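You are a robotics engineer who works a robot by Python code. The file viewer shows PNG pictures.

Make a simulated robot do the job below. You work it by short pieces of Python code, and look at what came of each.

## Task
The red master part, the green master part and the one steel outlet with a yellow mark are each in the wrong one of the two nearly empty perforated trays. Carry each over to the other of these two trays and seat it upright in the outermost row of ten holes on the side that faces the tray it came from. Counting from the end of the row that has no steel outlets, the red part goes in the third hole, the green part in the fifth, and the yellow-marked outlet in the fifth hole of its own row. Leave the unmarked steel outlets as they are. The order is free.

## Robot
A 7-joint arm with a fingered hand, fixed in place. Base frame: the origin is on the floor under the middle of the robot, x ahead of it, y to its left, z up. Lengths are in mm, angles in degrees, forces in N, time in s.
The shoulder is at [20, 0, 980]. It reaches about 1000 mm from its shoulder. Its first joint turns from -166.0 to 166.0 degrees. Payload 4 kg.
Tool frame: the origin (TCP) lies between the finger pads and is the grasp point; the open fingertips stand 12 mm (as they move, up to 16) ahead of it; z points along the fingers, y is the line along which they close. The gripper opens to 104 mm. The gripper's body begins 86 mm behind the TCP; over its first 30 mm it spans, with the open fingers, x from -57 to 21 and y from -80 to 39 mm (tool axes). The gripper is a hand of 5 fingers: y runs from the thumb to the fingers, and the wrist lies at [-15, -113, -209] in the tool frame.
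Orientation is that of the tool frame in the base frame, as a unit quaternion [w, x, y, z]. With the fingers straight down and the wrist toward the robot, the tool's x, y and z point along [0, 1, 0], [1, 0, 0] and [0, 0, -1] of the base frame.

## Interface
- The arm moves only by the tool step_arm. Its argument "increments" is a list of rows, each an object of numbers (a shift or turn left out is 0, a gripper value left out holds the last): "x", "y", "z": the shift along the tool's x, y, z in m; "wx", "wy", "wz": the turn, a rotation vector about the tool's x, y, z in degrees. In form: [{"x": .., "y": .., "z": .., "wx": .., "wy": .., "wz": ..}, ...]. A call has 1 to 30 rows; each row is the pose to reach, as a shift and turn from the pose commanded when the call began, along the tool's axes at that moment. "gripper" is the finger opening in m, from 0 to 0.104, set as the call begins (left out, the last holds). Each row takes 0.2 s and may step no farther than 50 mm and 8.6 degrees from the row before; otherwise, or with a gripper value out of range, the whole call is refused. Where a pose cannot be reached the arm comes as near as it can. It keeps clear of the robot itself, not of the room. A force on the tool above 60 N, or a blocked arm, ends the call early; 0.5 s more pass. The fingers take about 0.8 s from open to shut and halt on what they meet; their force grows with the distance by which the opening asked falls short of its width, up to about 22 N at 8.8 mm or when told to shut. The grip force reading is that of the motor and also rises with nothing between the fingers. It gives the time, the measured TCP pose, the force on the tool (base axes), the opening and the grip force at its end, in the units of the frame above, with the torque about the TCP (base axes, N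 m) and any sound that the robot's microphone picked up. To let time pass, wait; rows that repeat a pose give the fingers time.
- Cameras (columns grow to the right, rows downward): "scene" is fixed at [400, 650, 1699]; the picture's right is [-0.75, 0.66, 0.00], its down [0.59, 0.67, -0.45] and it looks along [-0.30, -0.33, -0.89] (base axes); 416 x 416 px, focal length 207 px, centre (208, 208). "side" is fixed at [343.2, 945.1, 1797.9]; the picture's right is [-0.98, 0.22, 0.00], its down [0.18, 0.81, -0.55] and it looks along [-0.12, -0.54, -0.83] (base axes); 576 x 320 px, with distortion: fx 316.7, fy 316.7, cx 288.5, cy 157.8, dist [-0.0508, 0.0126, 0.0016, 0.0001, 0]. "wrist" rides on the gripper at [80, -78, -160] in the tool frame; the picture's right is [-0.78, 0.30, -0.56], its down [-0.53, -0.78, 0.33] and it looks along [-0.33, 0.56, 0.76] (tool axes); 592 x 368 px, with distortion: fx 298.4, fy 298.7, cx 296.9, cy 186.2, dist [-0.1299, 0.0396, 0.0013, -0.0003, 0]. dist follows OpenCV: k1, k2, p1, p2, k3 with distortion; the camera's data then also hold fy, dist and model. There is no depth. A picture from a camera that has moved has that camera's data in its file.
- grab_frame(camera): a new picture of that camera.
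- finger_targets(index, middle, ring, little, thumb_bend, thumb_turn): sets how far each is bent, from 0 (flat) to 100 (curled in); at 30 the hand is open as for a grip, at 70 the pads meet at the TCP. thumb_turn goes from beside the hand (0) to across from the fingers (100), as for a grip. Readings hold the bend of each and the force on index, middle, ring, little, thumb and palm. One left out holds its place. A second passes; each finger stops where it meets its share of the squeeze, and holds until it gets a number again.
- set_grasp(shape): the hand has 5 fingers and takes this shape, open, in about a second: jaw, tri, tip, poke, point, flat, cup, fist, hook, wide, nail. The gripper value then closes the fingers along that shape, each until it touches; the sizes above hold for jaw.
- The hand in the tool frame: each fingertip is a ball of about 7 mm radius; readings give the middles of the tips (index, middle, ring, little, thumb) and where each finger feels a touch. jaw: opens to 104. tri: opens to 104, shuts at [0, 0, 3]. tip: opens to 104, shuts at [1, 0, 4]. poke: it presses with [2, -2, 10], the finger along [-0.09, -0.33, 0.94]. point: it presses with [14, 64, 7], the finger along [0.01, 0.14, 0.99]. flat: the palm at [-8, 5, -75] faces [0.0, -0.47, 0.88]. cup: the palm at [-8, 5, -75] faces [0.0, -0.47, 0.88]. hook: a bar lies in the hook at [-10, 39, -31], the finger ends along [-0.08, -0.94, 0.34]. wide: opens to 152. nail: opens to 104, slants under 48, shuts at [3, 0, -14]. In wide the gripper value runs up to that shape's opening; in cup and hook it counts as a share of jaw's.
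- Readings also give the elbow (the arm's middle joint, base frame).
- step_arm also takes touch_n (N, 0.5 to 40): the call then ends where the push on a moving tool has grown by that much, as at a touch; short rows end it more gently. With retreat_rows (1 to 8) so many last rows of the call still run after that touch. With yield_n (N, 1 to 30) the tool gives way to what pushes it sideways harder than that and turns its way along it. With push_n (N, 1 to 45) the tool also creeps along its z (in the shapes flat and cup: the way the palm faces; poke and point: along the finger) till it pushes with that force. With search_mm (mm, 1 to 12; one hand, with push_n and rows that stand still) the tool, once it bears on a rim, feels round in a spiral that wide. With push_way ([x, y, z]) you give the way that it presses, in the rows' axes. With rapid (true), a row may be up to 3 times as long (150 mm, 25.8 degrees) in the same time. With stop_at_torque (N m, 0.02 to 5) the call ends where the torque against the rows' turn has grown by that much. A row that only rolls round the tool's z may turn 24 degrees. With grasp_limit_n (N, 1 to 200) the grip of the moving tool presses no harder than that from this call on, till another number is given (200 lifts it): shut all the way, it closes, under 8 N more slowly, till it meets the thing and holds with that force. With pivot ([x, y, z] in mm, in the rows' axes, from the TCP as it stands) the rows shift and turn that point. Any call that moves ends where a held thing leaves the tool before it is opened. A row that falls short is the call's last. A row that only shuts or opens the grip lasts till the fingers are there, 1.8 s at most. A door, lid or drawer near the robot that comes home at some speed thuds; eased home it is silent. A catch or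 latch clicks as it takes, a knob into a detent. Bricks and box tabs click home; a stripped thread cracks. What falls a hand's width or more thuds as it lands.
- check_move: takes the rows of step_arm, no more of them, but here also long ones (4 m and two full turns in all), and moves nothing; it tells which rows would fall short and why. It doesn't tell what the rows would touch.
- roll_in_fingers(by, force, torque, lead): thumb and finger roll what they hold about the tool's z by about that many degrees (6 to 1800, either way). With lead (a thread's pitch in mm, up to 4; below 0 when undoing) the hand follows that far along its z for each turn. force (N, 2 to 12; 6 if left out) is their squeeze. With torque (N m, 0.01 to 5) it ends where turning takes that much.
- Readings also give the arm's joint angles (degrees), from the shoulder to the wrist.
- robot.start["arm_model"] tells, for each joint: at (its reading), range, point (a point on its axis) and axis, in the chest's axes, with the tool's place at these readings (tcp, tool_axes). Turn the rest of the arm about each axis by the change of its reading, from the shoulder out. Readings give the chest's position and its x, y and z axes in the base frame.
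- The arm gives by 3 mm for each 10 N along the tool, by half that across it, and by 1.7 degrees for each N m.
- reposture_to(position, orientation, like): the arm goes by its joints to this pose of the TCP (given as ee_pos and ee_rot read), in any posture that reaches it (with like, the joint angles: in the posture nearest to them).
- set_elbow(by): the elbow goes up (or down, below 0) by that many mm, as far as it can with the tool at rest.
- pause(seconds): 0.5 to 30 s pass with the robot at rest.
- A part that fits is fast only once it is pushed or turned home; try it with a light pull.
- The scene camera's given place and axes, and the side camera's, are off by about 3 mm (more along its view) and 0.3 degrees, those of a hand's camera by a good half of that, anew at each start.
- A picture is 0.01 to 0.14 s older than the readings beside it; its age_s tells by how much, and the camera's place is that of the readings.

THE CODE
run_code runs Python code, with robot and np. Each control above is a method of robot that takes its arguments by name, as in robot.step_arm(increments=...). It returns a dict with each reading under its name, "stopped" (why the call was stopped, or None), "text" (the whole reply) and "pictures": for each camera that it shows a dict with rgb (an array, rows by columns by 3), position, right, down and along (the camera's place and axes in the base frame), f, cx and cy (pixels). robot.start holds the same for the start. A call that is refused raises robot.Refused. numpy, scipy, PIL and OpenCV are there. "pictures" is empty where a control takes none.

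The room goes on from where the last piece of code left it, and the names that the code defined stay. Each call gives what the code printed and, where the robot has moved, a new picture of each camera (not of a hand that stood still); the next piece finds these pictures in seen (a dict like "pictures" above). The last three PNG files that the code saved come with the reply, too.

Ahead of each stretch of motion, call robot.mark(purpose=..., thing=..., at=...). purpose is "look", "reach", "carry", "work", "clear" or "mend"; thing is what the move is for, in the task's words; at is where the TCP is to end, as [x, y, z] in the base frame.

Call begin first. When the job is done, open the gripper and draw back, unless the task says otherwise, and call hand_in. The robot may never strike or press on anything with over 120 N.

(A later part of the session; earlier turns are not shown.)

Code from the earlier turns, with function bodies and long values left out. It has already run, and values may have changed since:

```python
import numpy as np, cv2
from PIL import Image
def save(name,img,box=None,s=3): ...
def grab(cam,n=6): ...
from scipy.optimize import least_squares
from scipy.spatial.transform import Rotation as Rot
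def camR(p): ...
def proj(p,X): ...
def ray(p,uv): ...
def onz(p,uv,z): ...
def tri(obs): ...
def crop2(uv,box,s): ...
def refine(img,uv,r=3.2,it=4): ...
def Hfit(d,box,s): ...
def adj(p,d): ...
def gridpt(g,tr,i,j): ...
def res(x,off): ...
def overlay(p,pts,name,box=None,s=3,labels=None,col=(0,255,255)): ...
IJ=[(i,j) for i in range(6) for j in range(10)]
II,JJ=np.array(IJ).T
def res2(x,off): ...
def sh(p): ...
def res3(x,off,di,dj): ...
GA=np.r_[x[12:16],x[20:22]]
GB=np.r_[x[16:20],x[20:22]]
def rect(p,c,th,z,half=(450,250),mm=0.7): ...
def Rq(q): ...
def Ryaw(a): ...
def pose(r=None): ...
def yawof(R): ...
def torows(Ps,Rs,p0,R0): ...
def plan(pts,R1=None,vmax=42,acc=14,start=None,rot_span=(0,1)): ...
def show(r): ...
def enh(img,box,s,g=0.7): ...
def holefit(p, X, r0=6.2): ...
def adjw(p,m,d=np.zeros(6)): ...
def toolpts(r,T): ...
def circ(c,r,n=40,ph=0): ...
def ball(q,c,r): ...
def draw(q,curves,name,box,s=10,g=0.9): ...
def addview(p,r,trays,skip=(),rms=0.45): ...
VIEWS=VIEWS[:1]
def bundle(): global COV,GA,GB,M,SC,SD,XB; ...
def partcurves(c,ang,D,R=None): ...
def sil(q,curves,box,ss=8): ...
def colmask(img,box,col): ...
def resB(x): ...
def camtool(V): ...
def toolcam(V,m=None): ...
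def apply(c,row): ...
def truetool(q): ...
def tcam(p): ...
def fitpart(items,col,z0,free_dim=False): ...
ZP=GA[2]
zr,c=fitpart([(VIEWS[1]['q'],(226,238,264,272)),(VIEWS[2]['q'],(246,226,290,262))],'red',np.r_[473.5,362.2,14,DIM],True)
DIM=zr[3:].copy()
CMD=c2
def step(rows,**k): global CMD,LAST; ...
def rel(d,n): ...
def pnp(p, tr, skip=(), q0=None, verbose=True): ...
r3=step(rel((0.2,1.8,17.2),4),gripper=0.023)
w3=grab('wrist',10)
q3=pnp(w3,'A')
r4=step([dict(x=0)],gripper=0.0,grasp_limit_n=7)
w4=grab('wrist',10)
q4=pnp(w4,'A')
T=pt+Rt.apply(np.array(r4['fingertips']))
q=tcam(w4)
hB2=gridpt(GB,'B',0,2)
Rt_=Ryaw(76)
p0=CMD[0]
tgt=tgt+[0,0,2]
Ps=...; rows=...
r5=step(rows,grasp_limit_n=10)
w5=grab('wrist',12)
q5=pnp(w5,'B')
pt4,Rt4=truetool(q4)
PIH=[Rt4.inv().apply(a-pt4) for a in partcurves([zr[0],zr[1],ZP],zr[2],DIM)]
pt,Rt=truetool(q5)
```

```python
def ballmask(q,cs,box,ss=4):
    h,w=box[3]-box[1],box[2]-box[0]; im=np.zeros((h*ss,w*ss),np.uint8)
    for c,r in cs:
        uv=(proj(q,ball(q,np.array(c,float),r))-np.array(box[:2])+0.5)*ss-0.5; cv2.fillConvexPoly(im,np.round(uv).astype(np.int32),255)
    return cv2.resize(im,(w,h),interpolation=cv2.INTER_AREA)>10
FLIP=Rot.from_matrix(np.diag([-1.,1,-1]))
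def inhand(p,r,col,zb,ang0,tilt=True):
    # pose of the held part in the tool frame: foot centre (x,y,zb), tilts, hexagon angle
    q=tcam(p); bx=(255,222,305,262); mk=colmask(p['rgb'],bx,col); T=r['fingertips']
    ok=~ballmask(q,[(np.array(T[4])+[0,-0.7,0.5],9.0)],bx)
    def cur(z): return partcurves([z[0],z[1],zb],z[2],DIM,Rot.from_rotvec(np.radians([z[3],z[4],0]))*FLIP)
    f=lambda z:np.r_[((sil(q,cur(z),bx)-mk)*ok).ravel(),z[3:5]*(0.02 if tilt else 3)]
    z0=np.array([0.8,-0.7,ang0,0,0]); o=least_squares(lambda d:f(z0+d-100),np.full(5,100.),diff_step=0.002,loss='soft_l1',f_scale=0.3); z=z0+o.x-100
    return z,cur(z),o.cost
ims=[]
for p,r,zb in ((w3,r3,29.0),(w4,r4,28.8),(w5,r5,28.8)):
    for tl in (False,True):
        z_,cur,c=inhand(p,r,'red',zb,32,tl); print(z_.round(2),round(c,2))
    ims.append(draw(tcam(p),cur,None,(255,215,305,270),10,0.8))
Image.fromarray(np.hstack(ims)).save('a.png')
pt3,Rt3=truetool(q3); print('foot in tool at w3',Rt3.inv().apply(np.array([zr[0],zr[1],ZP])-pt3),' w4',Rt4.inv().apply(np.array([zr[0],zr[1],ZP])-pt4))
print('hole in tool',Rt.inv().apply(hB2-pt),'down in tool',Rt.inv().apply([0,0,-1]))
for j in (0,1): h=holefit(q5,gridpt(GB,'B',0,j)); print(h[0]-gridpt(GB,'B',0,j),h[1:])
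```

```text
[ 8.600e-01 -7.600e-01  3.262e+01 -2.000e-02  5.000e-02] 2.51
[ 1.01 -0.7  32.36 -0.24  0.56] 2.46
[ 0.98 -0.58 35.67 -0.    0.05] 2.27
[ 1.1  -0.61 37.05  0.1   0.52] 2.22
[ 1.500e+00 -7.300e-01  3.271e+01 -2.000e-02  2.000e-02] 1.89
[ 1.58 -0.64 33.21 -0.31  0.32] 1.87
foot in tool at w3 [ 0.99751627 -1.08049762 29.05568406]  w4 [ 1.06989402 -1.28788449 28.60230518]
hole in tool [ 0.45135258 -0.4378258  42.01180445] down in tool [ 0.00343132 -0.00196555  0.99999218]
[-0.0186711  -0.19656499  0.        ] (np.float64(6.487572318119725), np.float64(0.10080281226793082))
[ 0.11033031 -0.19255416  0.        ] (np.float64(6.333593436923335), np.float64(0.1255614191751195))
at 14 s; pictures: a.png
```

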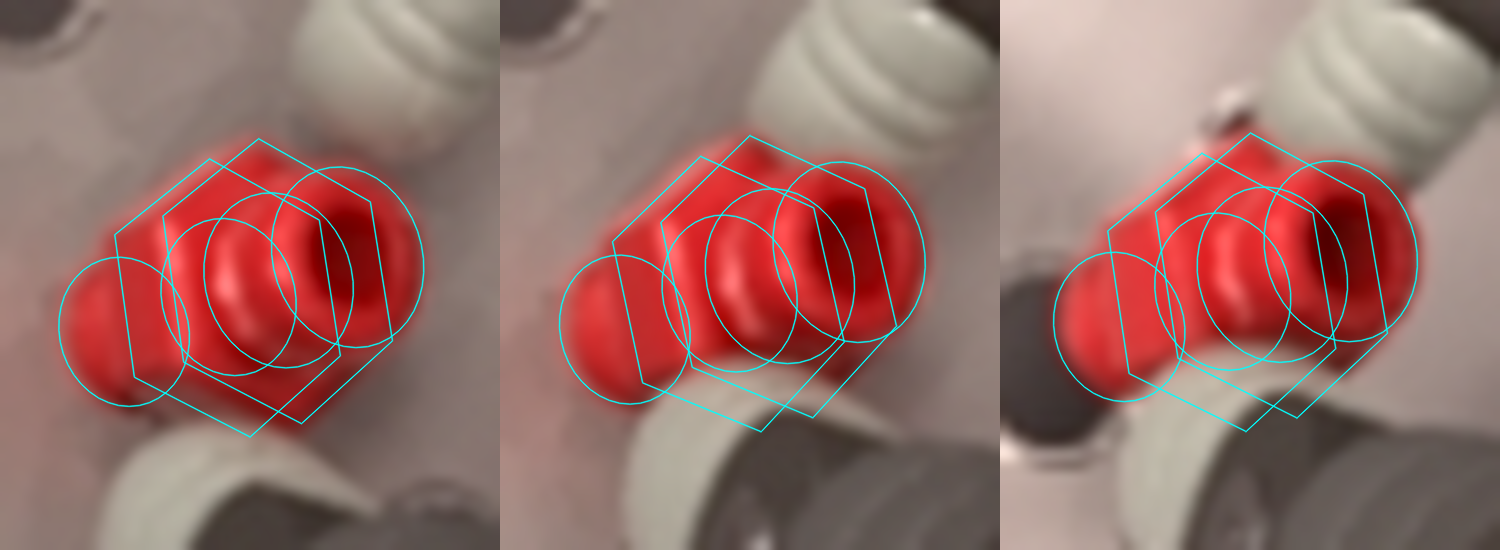

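```python
def insert_rows(dx,dy,gap,tilt=(0,0),depth=14.0,extra=2.0):
    zs=[gap*0.25,gap*0.55,gap-3,gap-1,gap+1,gap+3.5,gap+6.5,gap+9.5,gap+depth-2.5]; zs+=list(np.arange(gap+depth-1.5,gap+depth+extra+0.01,0.9))
    fr=[0.5,0.9]+[1]*(len(zs)-2)
    return [dict(x=float((dx*f+tilt[0]*(z_-gap))/1000),y=float((dy*f+tilt[1]*(z_-gap))/1000),z=float(z_/1000)) for z_,f in zip(zs,fr)]
robot.mark(purpose="carry",thing="red master part",at=[83,722,978])
r6=step(insert_rows(-1.05,0.1,13.2,(0.0034,-0.002)),touch_n=3)
w6=grab('wrist',10); q6=pnp(w6,'B',skip=[(0,2)]); pt,Rt=truetool(q6)
z_,cur,c=inhand(w6,r6,'red',28.8,32); print(z_.round(2),c,'hole in tool',Rt.inv().apply(hB2-pt))
_=draw(q6,partcurves(hB2-[0,0,DIM[1]],19,DIM),'a.png',(230,195,325,295),10,0.8)
```

```text
pos [ 84.7 723.8 990.3] yaw 76.1 zaxis [ 2.e-04  2.e-03 -1.e+00] F [0.3, 0.3, 1.8] T [0.01, 0.01, 0.01] gap 12.9 gf 9.8 stopped stopped in row 8: the force on the tool changed by as much as was asked; the commanded pose now lies on the row's line, as far along as the tool got
  tips [[1.0, 12.3, 3.8], [-8.6, -3.1, -57.8], [-25.1, -5.2, -65.4], [-36.8, -6.7, -70.2], [-0.4, -13.2, 2.8]] ff [8.8, 0.0, 0.0, 0.0, 8.9, 0.0] q [-97.3, 40.3, -22.3, 62.7, 13.4, 42.3, 1.7] elbow [-14.2, 245.2, 1270.2]
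time_s: 16.0
ee_pos: [84.7, 723.8, 990.3]
ee_rot: [0.0, 0.121, 0.993, 0.001]
contact_force: [0.3, 0.3, 1.8]
ft_torque: [0.01, 0.01, 0.01]
finger_gap: 12.9
gripper_force: 9.8
shape: tip
bend: [65.0, 100.0, 100.0, 100.0, 65.0, 100.0]
finger forces: [8.8, 0.0, 0.0, 0.0, 8.9, 0.0]
fingertips: [[1.0, 12.3, 3.8], [-8.6, -3.1, -57.8], [-25.1, -5.2, -65.4], [-36.8, -6.7, -70.2], [-0.4, -13.2, 2.8]]
touch: [[1.4, 8.0, 3.8], -, -, -, [0.7, -8.6, 3.6]]
joint angles: [-97.3, 40.3, -22.3, 62.7, 13.4, 42.3, 1.7]
elbow: [-14.2, 245.2, 1270.2]
joints allow a turn about the tool's z of: [80.0, -80.0]
chest position: [0.4, -1.0, 979.4]
chest axes: [[1.0, 0.0, 0.0], [0.0, 1.0, 0.0], [0.0, 0.0, 1.0]]
stopped in row 8: the force on the tool changed by as much as was asked; the commanded pose now lies on the row's line, as far along as the tool got
23 holes rms 0.1 d [-0.37 -1.17 -0.29  0.03 -0.09  0.05] true tool [ 83.77 722.83 991.58] yaw 76.08 [ 4.4e-03  3.0e-04 -1.0e+00] cmd [ 84.7 723.8 990.3]
[ 1.48 -0.49 33.37 -0.33  0.64] 1.2449542274831507 hole in tool [ 1.89397644 -1.7731007  28.47785206]
at 16 s; pictures: scene, wrist, side, a.png
```

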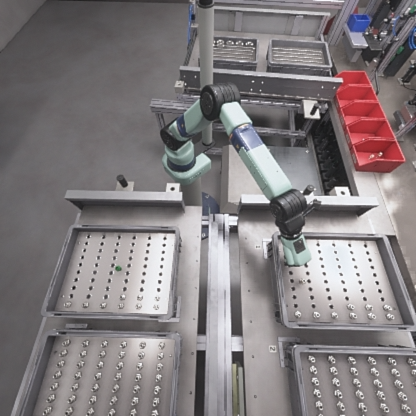

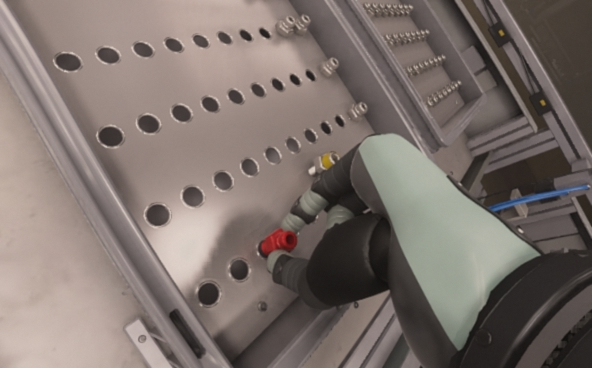

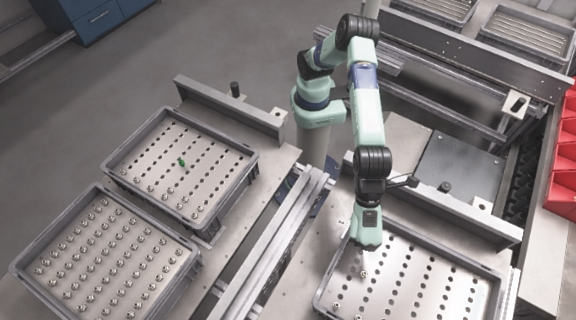

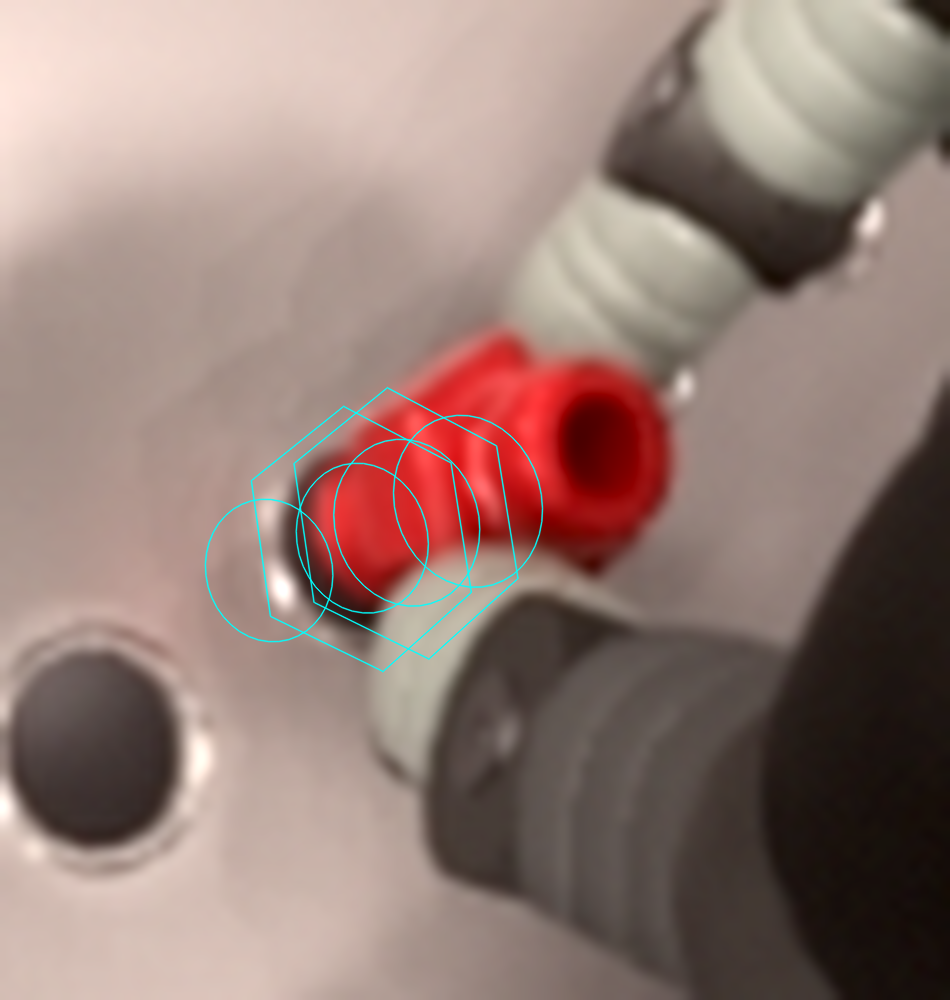

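```python
robot.mark(purpose="mend",thing="red master part",at=[83,722,977])
zs=[-0.5,-0.5,0.3,1.3,3,5.5,8,10.5,12,12.9,13.8,14.7,15.6,16.5]; fr=[0.6]+[1]*(len(zs)-1)
rows=[dict(x=0.3*f/1000,y=-1.4*f/1000,z=z_/1000) for z_,f in zip(zs,fr)]
r7=step(rows,touch_n=3)
w7=grab('wrist',10); q7=pnp(w7,'B',skip=[(0,2)]); pt,Rt=truetool(q7)
z_,cur,c=inhand(w7,r7,'red',28.8,32); print(z_.round(2),c,'hole in tool',Rt.inv().apply(hB2-pt))
_=draw(q7,partcurves(hB2-[0,0,DIM[1]],19,DIM),'a.png',(230,195,325,295),10,0.8)
```

```text
pos [ 84.  722.1 979.5] yaw 76.1 zaxis [ 2.e-04  2.e-03 -1.e+00] F [0.1, -0.4, 1.7] T [0.0, 0.02, 0.0] gap 13.5 gf 10.2 stopped stopped in row 14: the force on the tool changed by as much as was asked; the commanded pose now lies on the row's line, as far along as the tool got
  tips [[1.0, 12.3, 3.8], [-8.6, -3.1, -57.8], [-25.5, -4.0, -64.2], [-36.8, -6.7, -70.2], [1.1, -13.6, 1.6]] ff [8.9, 0.0, 0.1, 0.0, 8.8, 0.0] q [-97.3, 40.5, -21.9, 64.2, 13.3, 40.6, 1.7] elbow [-10.0, 245.5, 1269.5]
time_s: 19.3
ee_pos: [84.0, 722.1, 979.5]
ee_rot: [0.0, 0.121, 0.993, 0.001]
contact_force: [0.1, -0.4, 1.7]
ft_torque: [0.0, 0.02, 0.0]
finger_gap: 13.5
gripper_force: 10.2
shape: tip
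bend: [66.0, 100.0, 100.0, 100.0, 64.0, 100.0]
finger forces: [8.9, 0.0, 0.1, 0.0, 8.8, 0.0]
fingertips: [[1.0, 12.3, 3.8], [-8.6, -3.1, -57.8], [-25.5, -4.0, -64.2], [-36.8, -6.7, -70.2], [1.1, -13.6, 1.6]]
touch: [[0.9, 8.3, 3.6], -, -, -, [1.2, -9.3, 4.7]]
joint angles: [-97.3, 40.5, -21.9, 64.2, 13.3, 40.6, 1.7]
elbow: [-10.0, 245.5, 1269.5]
joints allow a turn about the tool's z of: [80.0, -90.0]
chest position: [0.4, -1.0, 979.4]
chest axes: [[1.0, 0.0, 0.0], [0.0, 1.0, 0.0], [0.0, 0.0, 1.0]]
stopped in row 14: the force on the tool changed by as much as was asked; the commanded pose now lies on the row's line, as far along as the tool got
23 holes rms 0.13 d [-0.65 -0.3   0.13  0.04 -0.24  0.07] true tool [ 83.38 721.58 979.83] yaw 76.09 [ 3.8e-03  1.0e-04 -1.0e+00] cmd [ 84.  722.1 979.5]
[-0.8   3.08 38.98 -8.17 -4.  ] 4.9467385269650785 hole in tool [ 1.75666738 -0.44544037 16.73181617]
at 19 s; pictures: scene, wrist, side, a.png
```

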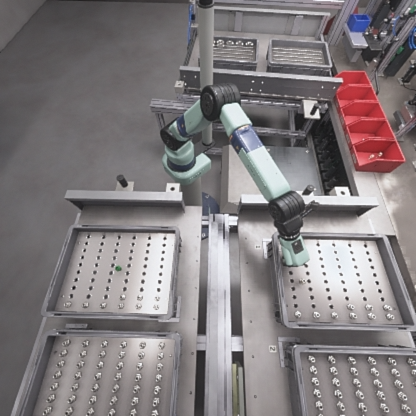

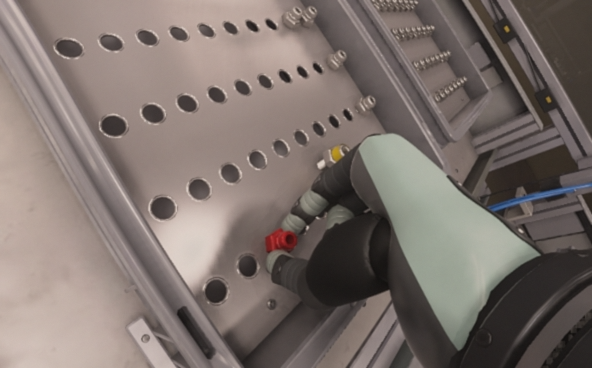

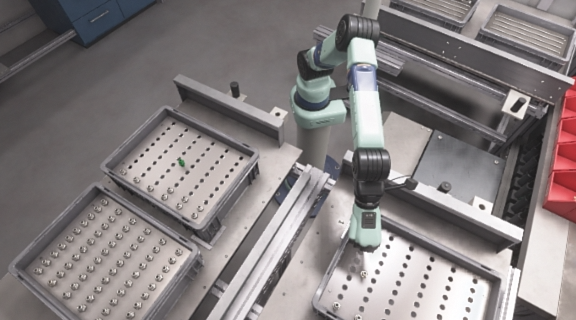

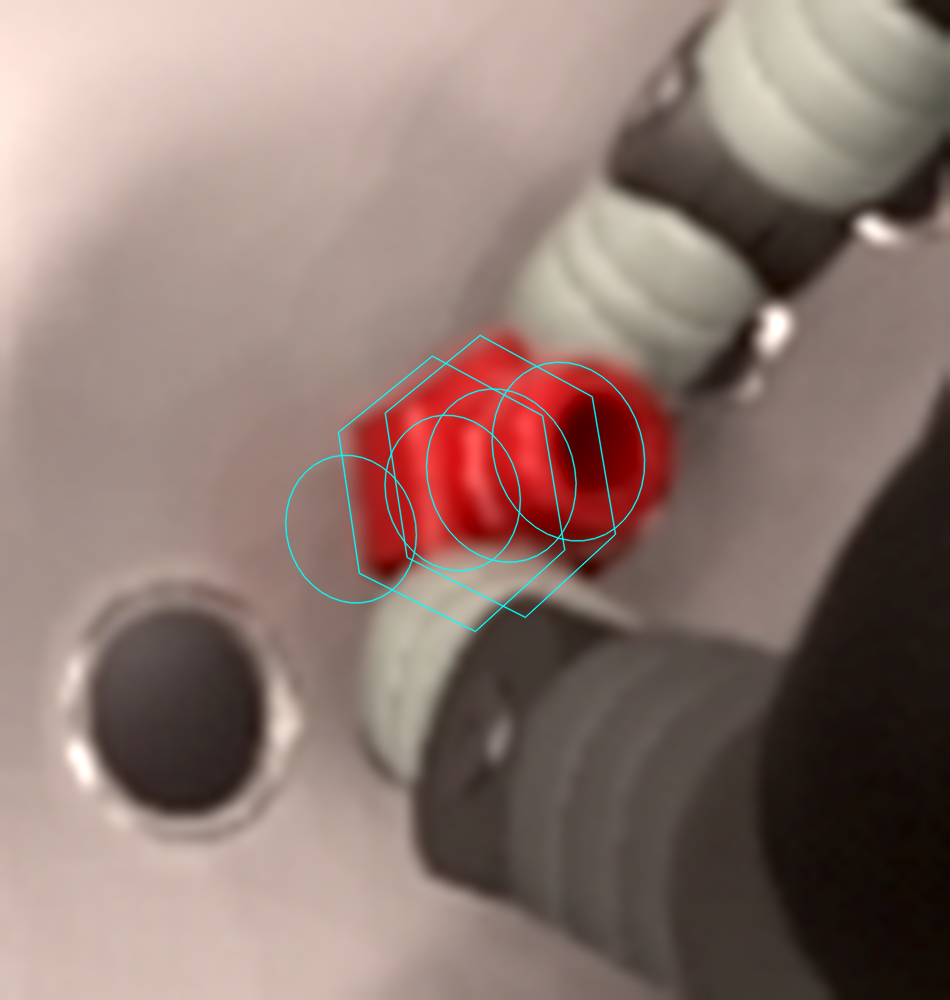

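```python
def topheight(q,uv,X):
    o=least_squares(lambda h:proj(q,X+[0,0,h[0]])[0]-uv,[17.]); return o.x[0].round(2),o.fun.round(2)
for (i,j),uv in {(0,8):(196,268),(0,9):(279,127),(1,8):(628,545),(1,9):(686,398),(2,8):(1013,789),(2,9):(1056,641)}.items():
    print(i,j,topheight(VIEWS[1]['q'],crop2(uv,(195,62),9),gridpt(GA,'A',i,j)))
print('red',topheight(q7,crop2((598,444),(230,195),10),hB2))
```

```text
0 8 (np.float64(17.25), array([-0.11, -0.07]))
0 9 (np.float64(17.14), array([-0.15, -0.09]))
1 8 (np.float64(16.74), array([-0.29, -0.28]))
1 9 (np.float64(16.65), array([-0.18, -0.17]))
2 8 (np.float64(17.05), array([-0.1 , -0.14]))
2 9 (np.float64(17.39), array([-0.26, -0.33]))
red (np.float64(18.1), array([-0.13, -0.36]))
at 19 s; pictures: none, as the robot has not moved
```

```python
ims=[];boxes=[]
for q in (q5,q6,q7):
    c=proj(q,[116,798,978])[0]; b=(int(c[0])-20,int(c[1])-18,int(c[0])+20,int(c[1])+18); boxes.append(b); ims.append(enh(q['rgb'],b,13,0.9))
Image.fromarray(np.hstack(ims)).save('a.png'); print(boxes)
```

```text
[(295, 153, 335, 189), (303, 148, 343, 184), (312, 141, 352, 177)]
at 19 s; pictures: a.png
```

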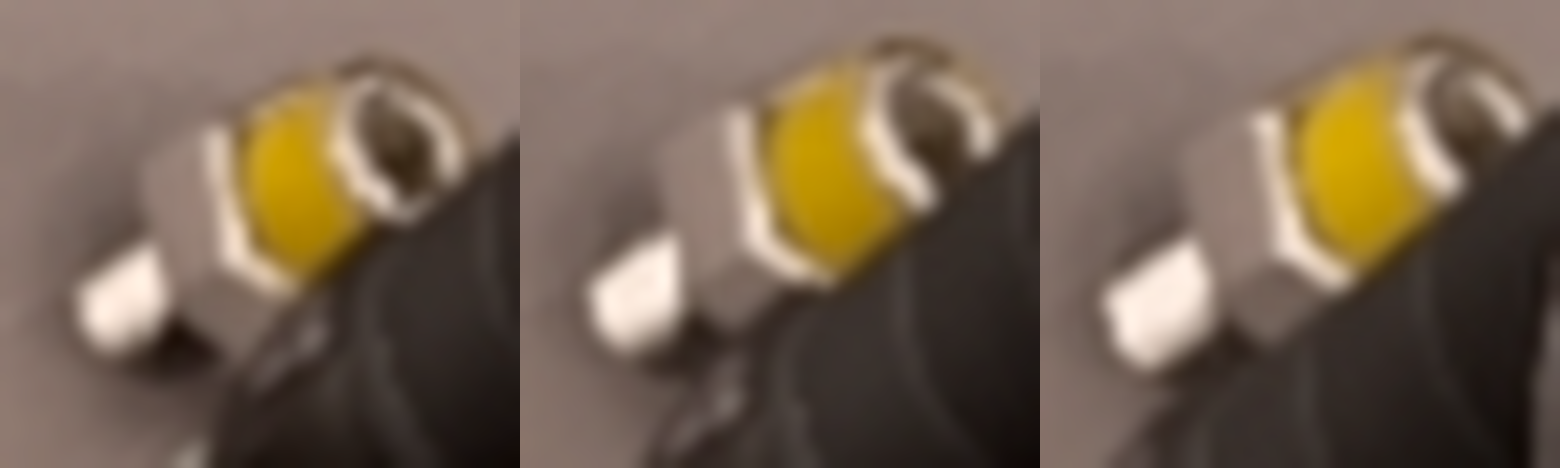

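```python
DIM[1]=12.2; DIM[3]=19.8
ZB=GB[2]
ty=[onz(q,crop2(uv,b,13),ZB+29.3)[0] for q,b,uv in zip((q5,q6,q7),boxes,((396,146),(930-520,128),(1464-1040,120)))]; print(np.round(ty,1))
vx=[(onz(q,crop2(a,b,13),ZB+19.5)[0],onz(q,crop2(c,b,13),ZB+19.5)[0]) for q,b,a,c in zip((q5,q6,q7),boxes,((215,130),(738-520,115),(1266-1040,115)),((232,258),(757-520,243),(1285-1040,250)))]
Y=np.mean(ty,0)
for a,c in vx: print(np.degrees(np.arctan2(*(a-Y)[1::-1])).round(1),np.linalg.norm((a-Y)[:2]).round(1),np.degrees(np.arctan2(*(c-Y)[1::-1])).round(1),np.linalg.norm((c-Y)[:2]).round(1),'edge',np.degrees(np.arctan2(*(a-c)[1::-1])).round(1))
ang=np.mean([np.degrees(np.arctan2(*(a-c)[1::-1])) for a,c in vx])+90; print('flat normal',ang%60)
Image.fromarray(np.hstack([draw(q,partcurves([Y[0],Y[1],ZB],ang,DIM),None,b,13) for q,b in zip((q5,q6,q7),boxes)])).save('a.png')
```

```text
[[115.4 799.5 992.4]
 [115.6 799.8 992.4]
 [115.4 800.1 992.4]]
164.6 8.0 -129.1 8.7 edge 104.1
164.0 7.8 -129.6 8.3 edge 104.4
164.4 7.8 -128.6 8.8 edge 102.9
flat normal 13.804781960004163
at 19 s; pictures: a.png
```

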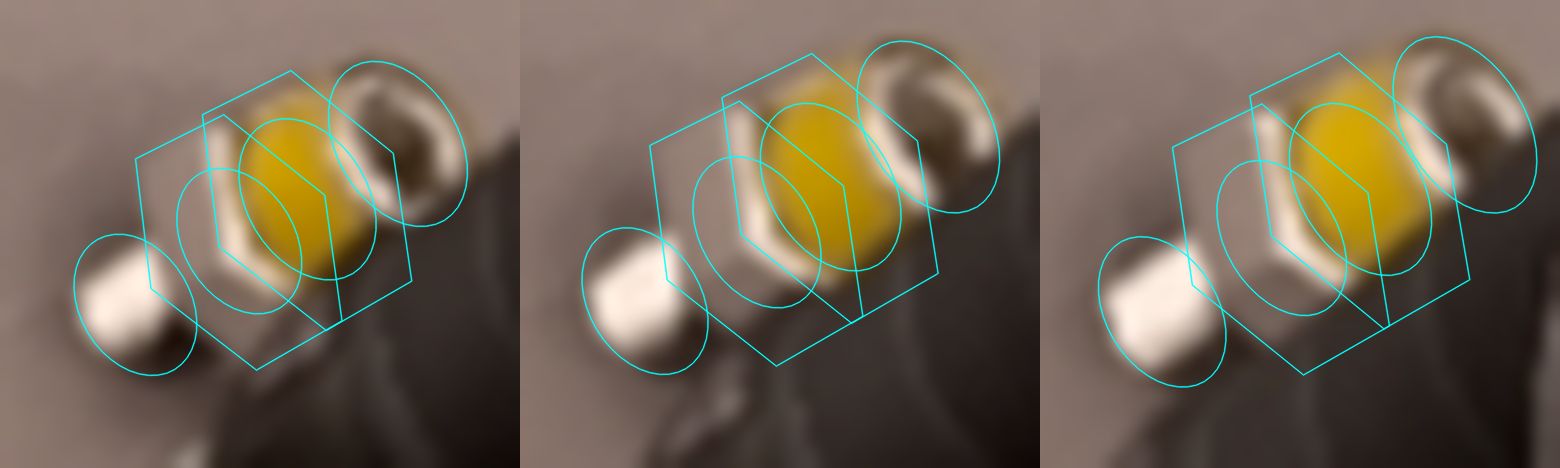

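```python
FOOT=np.array([1.0,-0.7,29.0])
pt,Rt=truetool(q7)
robot.mark(purpose="clear",thing="red master part",at=[83,722,1000])
r=step([dict(x=0)]+[dict(z=-a/1000) for a in (3,10,20)],gripper=0.027)
st=(pt+[0,0,20],Rt)
tgt=np.array([Y[0],Y[1],ZB])-Ryaw(76).apply(FOOT)+[0,0,17]
robot.mark(purpose="reach",thing="yellow-marked steel outlet",at=tgt.round().tolist())
rows,Ps=plan([st[0]+[6,14,12],tgt+[-8,-19,6],tgt],Ryaw(76),start=st,acc=9,vmax=30); print(Ps.round(0).tolist())
r8=step(rows)
w8=grab('wrist',10); q8=pnp(w8,'B',skip=[(0,2)]); pt,Rt=truetool(q8)
print('foot in tool',Rt.inv().apply(np.array([Y[0],Y[1],ZB])-pt))
_=draw(q8,partcurves([Y[0],Y[1],ZB],ang,DIM)+partcurves(hB2-[0,0,DIM[1]],19,DIM)[2:],'a.png',(160,195,325,335),8,0.8)
```

```text
pos [ 83.3 719.7 998.8] yaw 76.1 zaxis [ 0.0022  0.0017 -1.    ] F [0.7, -0.8, -0.2] T [-0.04, -0.02, -0.03] gap 27.8 gf 0.0 stopped None
  tips [[0.6, 21.3, 3.7], [-8.0, -3.2, -46.8], [-25.1, -7.3, -54.8], [-36.5, -7.9, -62.1], [0.7, -21.1, 2.9]] ff [0.1, 0.0, 0.0, 0.0, 0.0, 0.1] q [-97.3, 39.6, -22.1, 62.6, 12.7, 43.0, 2.1] elbow [-9.2, 240.1, 1273.0]
[[85.0, 724.0, 1003.0], [88.0, 732.0, 1010.0], [95.0, 748.0, 1014.0], [104.0, 770.0, 1015.0], [111.0, 787.0, 1014.0], [115.0, 797.0, 1011.0], [117.0, 800.0, 1009.0]]
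pos [ 115.1  801.1 1009.1] yaw 76.1 zaxis [ 2.e-03 -2.e-04 -1.e+00] F [0.7, -0.7, -0.3] T [-0.02, 0.01, 0.02] gap 27.8 gf 0.0 stopped None
  tips [[0.6, 21.3, 3.7], [-8.0, -3.2, -46.8], [-25.1, -7.3, -54.8], [-36.5, -7.9, -62.1], [0.7, -21.1, 2.9]] ff [0.0, 0.1, 0.0, 0.0, 0.0, 0.0] q [-88.7, 56.0, -19.7, 31.6, 14.4, 56.7, 2.9] elbow [27.4, 315.0, 1193.7]
28 holes rms 0.15 d [-0.98 -0.08  0.24 -0.01 -0.27 -0.02] true tool [ 114.94  801.24 1009.12] yaw 76.09 [ 5.6e-03  3.0e-04 -1.0e+00] cmd [ 117.25  800.7  1008.79]
foot in tool [-0.62193203 -1.34755439 46.0349008 ]
at 23 s; pictures: scene, wrist, side, a.png
```

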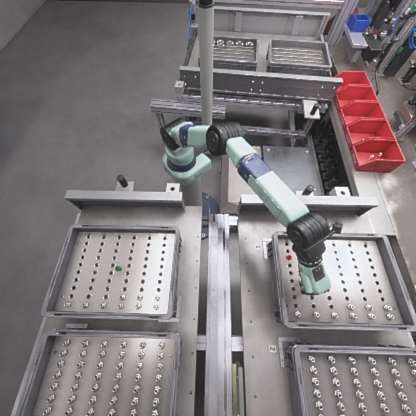

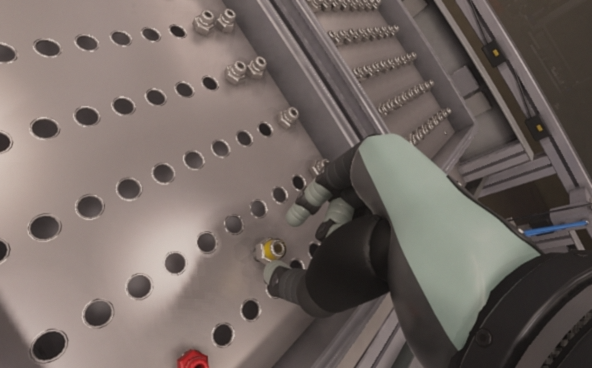

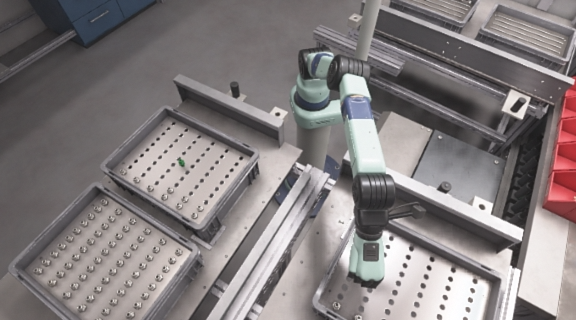

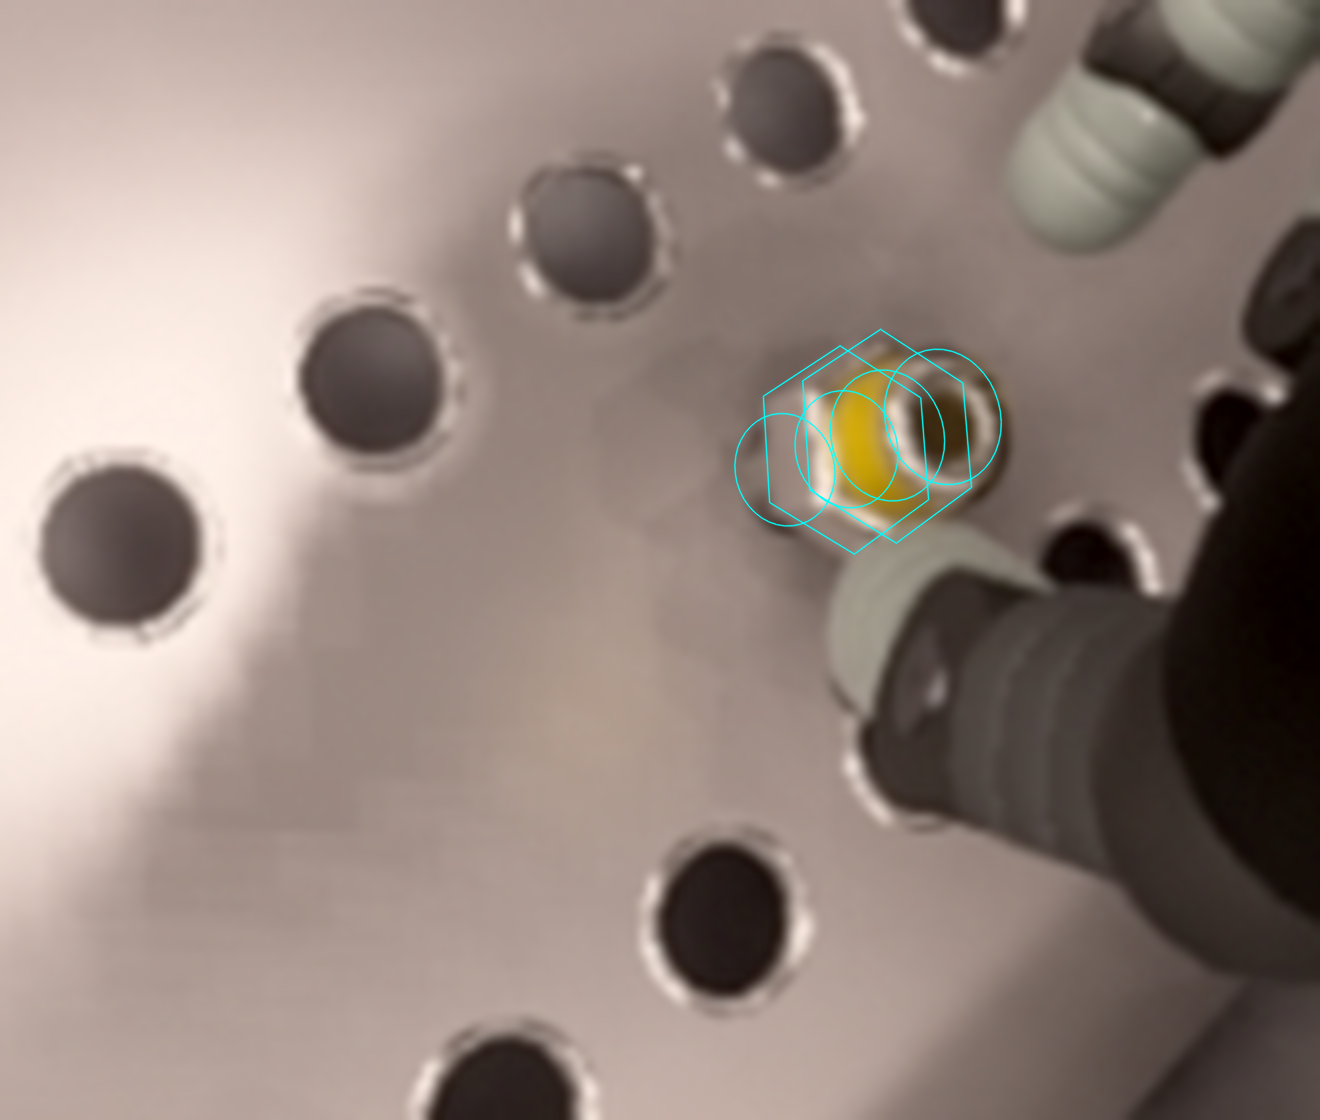

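```python
Y=onz(q8,crop2((944,428),(160,195),8),ZB+29.3)[0]; print(Y)
f=Rt.inv().apply(np.array([Y[0],Y[1],ZB])-pt); d=f-FOOT+[0,-0.4,0]; print(f,d)
robot.mark(purpose="reach",thing="yellow-marked steel outlet",at=[117,800,992])
r9=step(rel(d,4),gripper=0.023)
w9=grab('wrist',10); q9=pnp(w9,'B',skip=[(0,2)]); pt,Rt=truetool(q9)
print('foot in tool',Rt.inv().apply(np.array([Y[0],Y[1],ZB])-pt))
a=draw(q9,partcurves([Y[0],Y[1],ZB],ang,DIM),None,(250,200,320,290),10,0.8)
Image.fromarray(np.hstack([a,enh(w3['rgb'],(250,200,320,290),10,0.8)])).save('a.png')
```

```text
[115.75202933 798.80806475 992.38991408]
[-1.12376954 -2.24014195 46.03614137] [-2.12376954 -1.94014195 17.03614137]
pos [117.  797.3 990.6] yaw 76.0 zaxis [-0.0022 -0.0017 -1.    ] F [0.8, -0.5, -0.7] T [0.0, -0.02, 0.0] gap 24.8 gf 0.0 stopped None
  tips [[0.4, 19.3, 4.3], [-8.0, -3.2, -46.8], [-25.3, -6.3, -54.7], [-35.6, -8.2, -62.1], [-0.1, -20.4, 3.1]] ff [0.0, 0.0, 0.1, 0.0, 0.0, 0.0] q [-89.0, 55.3, -19.2, 35.6, 14.5, 53.9, 2.3] elbow [27.9, 312.9, 1196.5]
28 holes rms 0.13 d [-0.63 -0.24  0.17 -0.08 -0.15  0.01] true tool [116.44 797.62 991.04] yaw 76.06 [-5.0e-04 -5.3e-03 -1.0e+00] cmd [118.79 798.33 991.75]
foot in tool [ 0.97255037  1.1365153  27.94755333]
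at 25 s; pictures: scene, wrist, side, a.png
```

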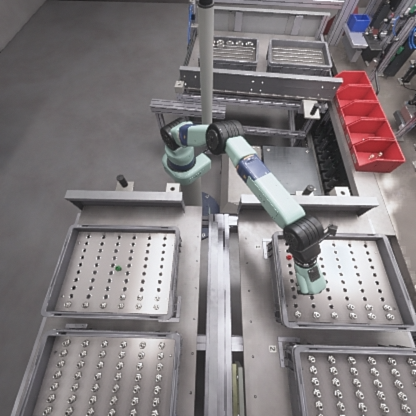

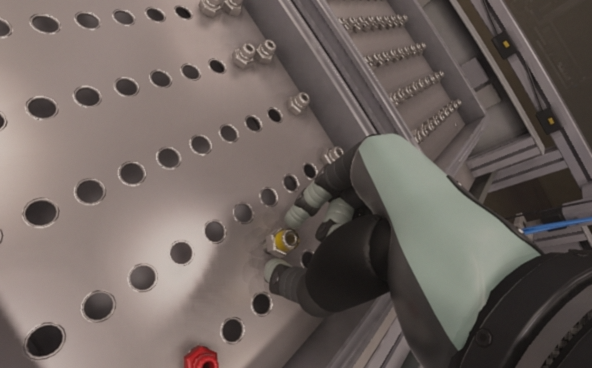

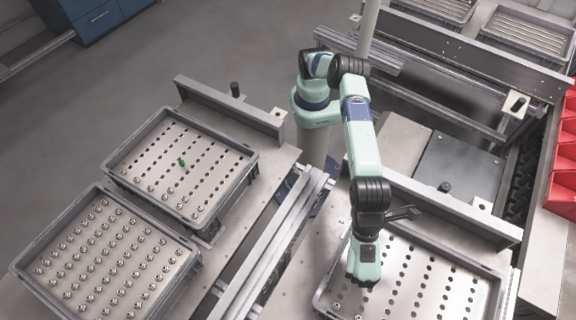

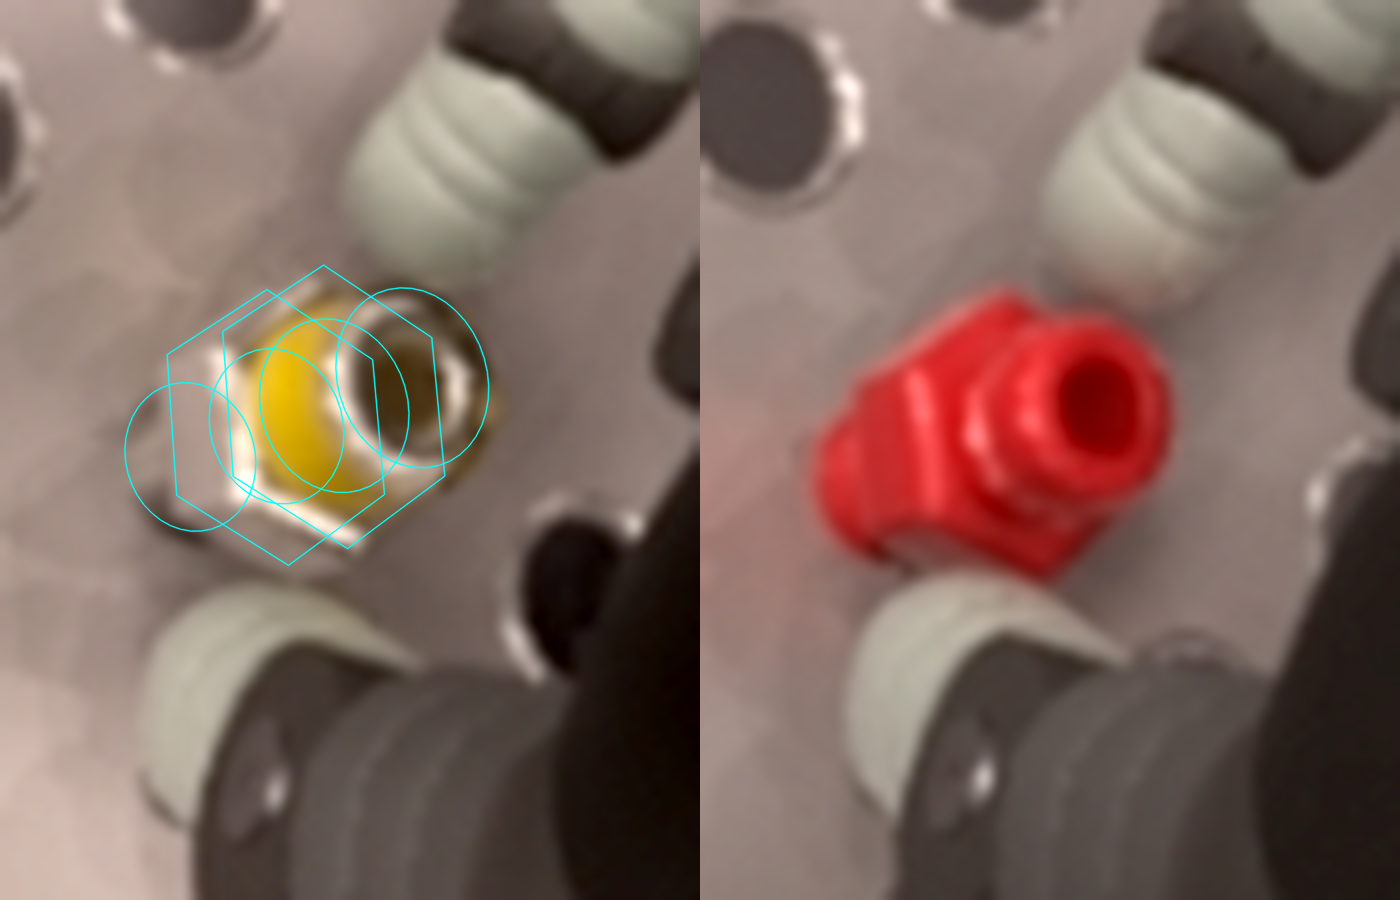

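```python
row=dict(x=0.0007,y=0.0007,z=-0.0005)
r10=step([row,row,row,row,row],gripper=0.0,grasp_limit_n=7); print(r10['text'])
w10=grab('wrist',10); q10=pnp(w10,'B',skip=[(0,2)]); pt,Rt=truetool(q10)
print('foot in tool',Rt.inv().apply(np.array([Y[0],Y[1],ZB])-pt))
a=draw(q10,partcurves([Y[0],Y[1],ZB],ang,DIM),None,(250,200,320,290),10,0.8)
Image.fromarray(np.hstack([a,enh(w4['rgb'],(250,200,320,290),10,0.8)])).save('a.png')
```

```text
pos [117.8 798.3 992.9] yaw 76.0 zaxis [-0.0022 -0.0017 -1.    ] F [1.0, -0.7, 0.1] T [0.0, 0.01, 0.01] gap 13.3 gf 7.2 stopped None
  tips [[1.2, 12.4, 4.0], [-7.7, -2.8, -55.1], [-25.2, -7.1, -62.7], [-36.2, -8.1, -67.9], [0.0, -15.3, 3.4]] ff [5.7, 0.0, 0.0, 0.1, 5.7, 0.0] q [-88.8, 55.5, -19.2, 35.1, 14.5, 54.2, 2.3] elbow [26.0, 313.8, 1195.7]
time_s: 26.1
ee_pos: [117.8, 798.3, 992.9]
ee_rot: [-0.001, 0.122, 0.993, -0.001]
contact_force: [1.0, -0.7, 0.1]
mean force: [-0.27, 0.07, -0.07]
ft_torque: [0.0, 0.01, 0.01]
finger_gap: 13.3
gripper_force: 7.2
shape: tip
bend: [65.0, 98.0, 100.0, 100.0, 64.0, 100.0]
finger forces: [5.7, 0.0, 0.0, 0.1, 5.7, 0.0]
fingertips: [[1.2, 12.4, 4.0], [-7.7, -2.8, -55.1], [-25.2, -7.1, -62.7], [-36.2, -8.1, -67.9], [0.0, -15.3, 3.4]]
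touch: [[-0.1, 6.7, 3.6], -, -, -, [0.3, -11.0, 3.0]]
joint angles: [-88.8, 55.5, -19.2, 35.1, 14.5, 54.2, 2.3]
elbow: [26.0, 313.8, 1195.7]
joints allow a turn about the tool's z of: [40.0, -40.0]
chest position: [0.4, -1.0, 979.4]
chest axes: [[1.0, 0.0, 0.0], [0.0, 1.0, 0.0], [0.0, 0.0, 1.0]]
28 holes rms 0.13 d [-0.44 -1.13  0.08 -0.02 -0.17  0.07] true tool [117.05 798.38 991.88] yaw 76.06 [-3.0e-04 -5.1e-03 -1.0e+00] cmd [118.28 799.18 992.25]
foot in tool [ 1.3911013   0.24801131 28.78965938]
at 26 s; pictures: scene, wrist, side, a.png
```

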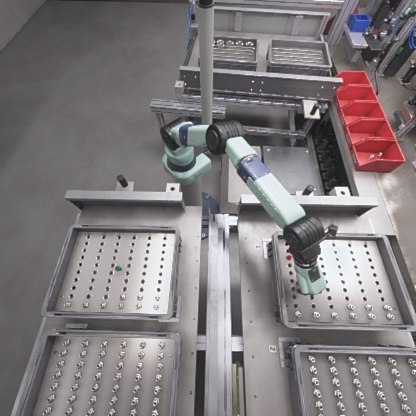

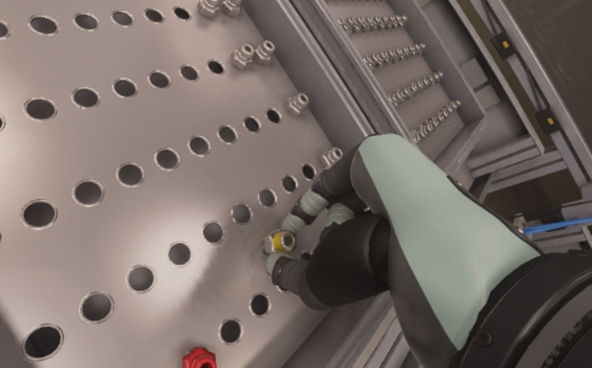

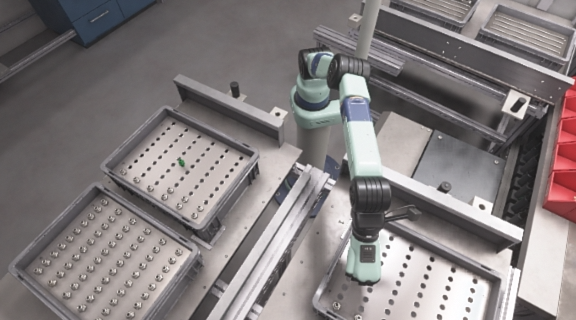

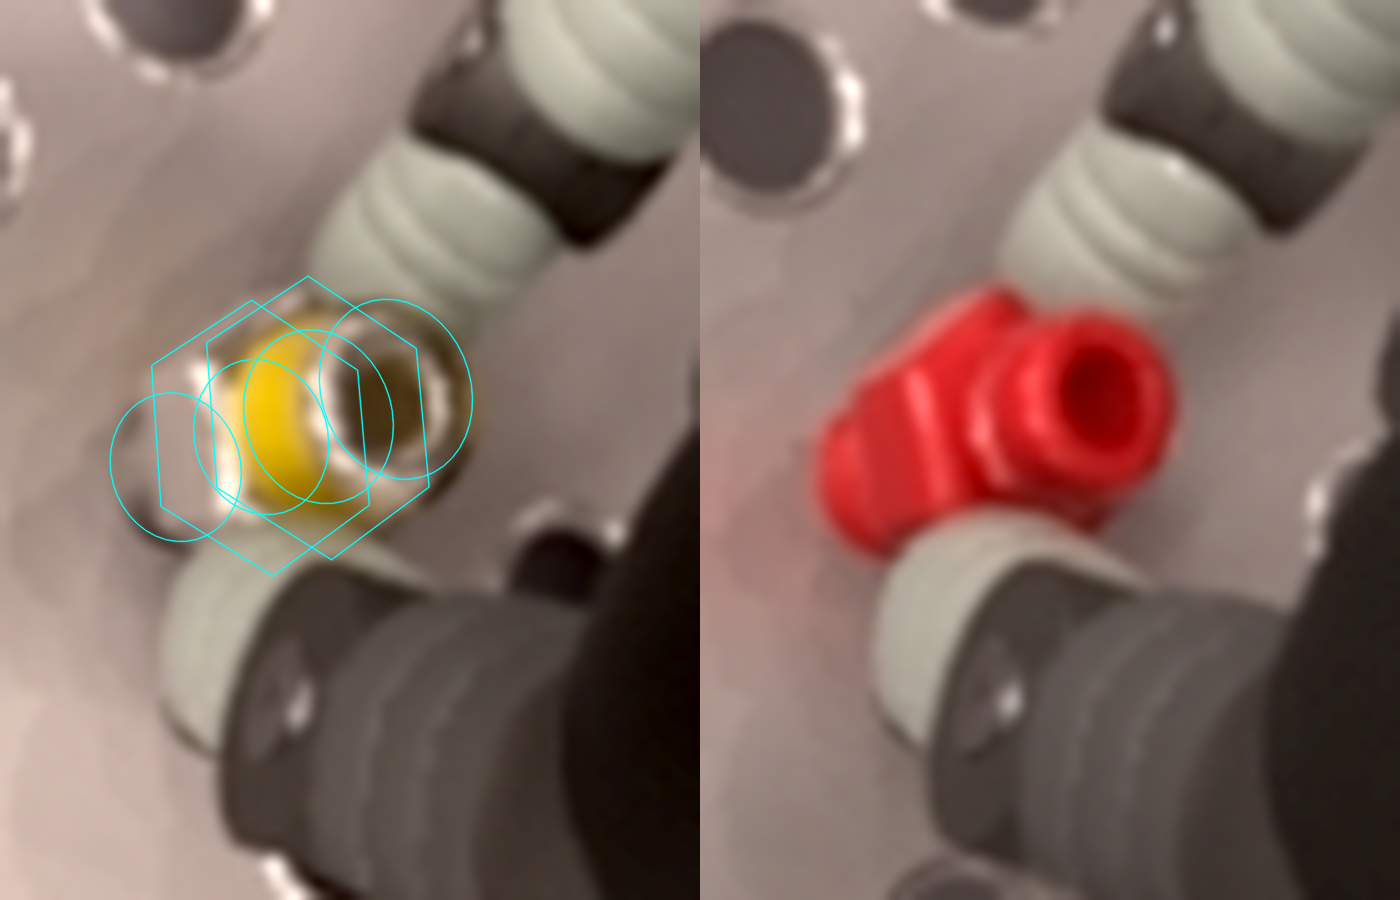

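```python
hA4=gridpt(GA,'A',0,4); R_=Ryaw(50); tgt=hA4-R_.apply([2.0,-0.9,28.8])+[0,0,4.5]; print(hA4,tgt)
p0=pt.copy()
rows,Ps=plan([p0+[0,0,25],p0+[18,-21,60],(280,620,1066),tgt+[-26,26,60],tgt+[0,0,28],tgt],R_,start=(pt,Rt),acc=8,vmax=44,rot_span=(0.1,0.85))
print(len(rows),Ps.round(0).tolist()); t=robot.check_move(increments=rows)['text']; print(t)
assert 'every row is in reach' in t
robot.mark(purpose="carry",thing="yellow-marked steel outlet",at=[438,444,980])
r11=step(rows,grasp_limit_n=10)
w11=grab('wrist',12); q11=pnp(w11,'A',skip=[(0,4)]); pt,Rt=truetool(q11)
print('hole in tool',Rt.inv().apply(hA4-pt),'down',Rt.inv().apply([0,0,-1]))
a=draw(q11,[circ(hA4,6.4)],None,(240,200,320,290),10,0.8)
Image.fromarray(np.hstack([a,enh(w10['rgb'],(240,200,320,290),10,0.8)])).save('a.png')
overlay(q11,gridpt(GA,'A',II,JJ),'b.png',None,2.5,[f'{i}{j}' for i,j in IJ])
```

```text
[436.42743793 445.73303228 962.82080806] [438.53803567 445.13689706 996.12080806]
19 [[117.0, 798.0, 996.0], [117.0, 798.0, 1008.0], [119.0, 796.0, 1027.0], [130.0, 783.0, 1048.0], [152.0, 759.0, 1056.0], [180.0, 728.0, 1061.0], [208.0, 698.0, 1063.0], [236.0, 668.0, 1065.0], [264.0, 638.0, 1066.0], [291.0, 607.0, 1066.0], [319.0, 577.0, 1065.0], [346.0, 545.0, 1064.0], [373.0, 515.0, 1062.0], [400.0, 484.0, 1058.0], [423.0, 460.0, 1050.0], [437.0, 447.0, 1032.0], [439.0, 445.0, 1013.0], [439.0, 445.0, 1001.0], [439.0, 445.0, 996.0]]
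every row is in reach
fingertips at the last pose, as now bent (base frame): [[445.0, 453.0, 989.0], [442.0, 436.0, 1048.0], [453.0, 422.0, 1055.0], [460.0, 414.0, 1061.0], [428.0, 432.0, 990.0]]
pos [438.4 442.  992.5] yaw 50.0 zaxis [-0.0017  0.007  -1.    ] F [0.5, 0.6, 0.0] T [0.02, 0.0, 0.01] gap 11.9 gf 9.9 stopped None
  tips [[1.2, 12.4, 4.0], [-7.8, -1.9, -58.6], [-25.8, -3.9, -66.2], [-37.0, -5.8, -69.8], [0.0, -15.3, 3.4]] ff [8.6, 0.1, 0.0, 0.0, 8.6, 0.1] q [-62.1, 23.0, -23.9, 88.8, 24.2, 34.7, -22.6] elbow [90.2, 129.6, 1330.9]
8 holes rms 0.16 d [-0.05 -0.66 -0.11  0.16 -0.02  0.08] true tool [438.61 442.71 992.4 ] yaw 49.96 [ 4.e-04  5.e-03 -1.e+00] cmd [439.45 445.63 992.98]
hole in tool [ 3.53378868  0.78836944 29.59779426] down [-0.0029484  -0.00409205  0.99998728]
at 30 s; pictures: scene, wrist, side, a.png, b.png
```

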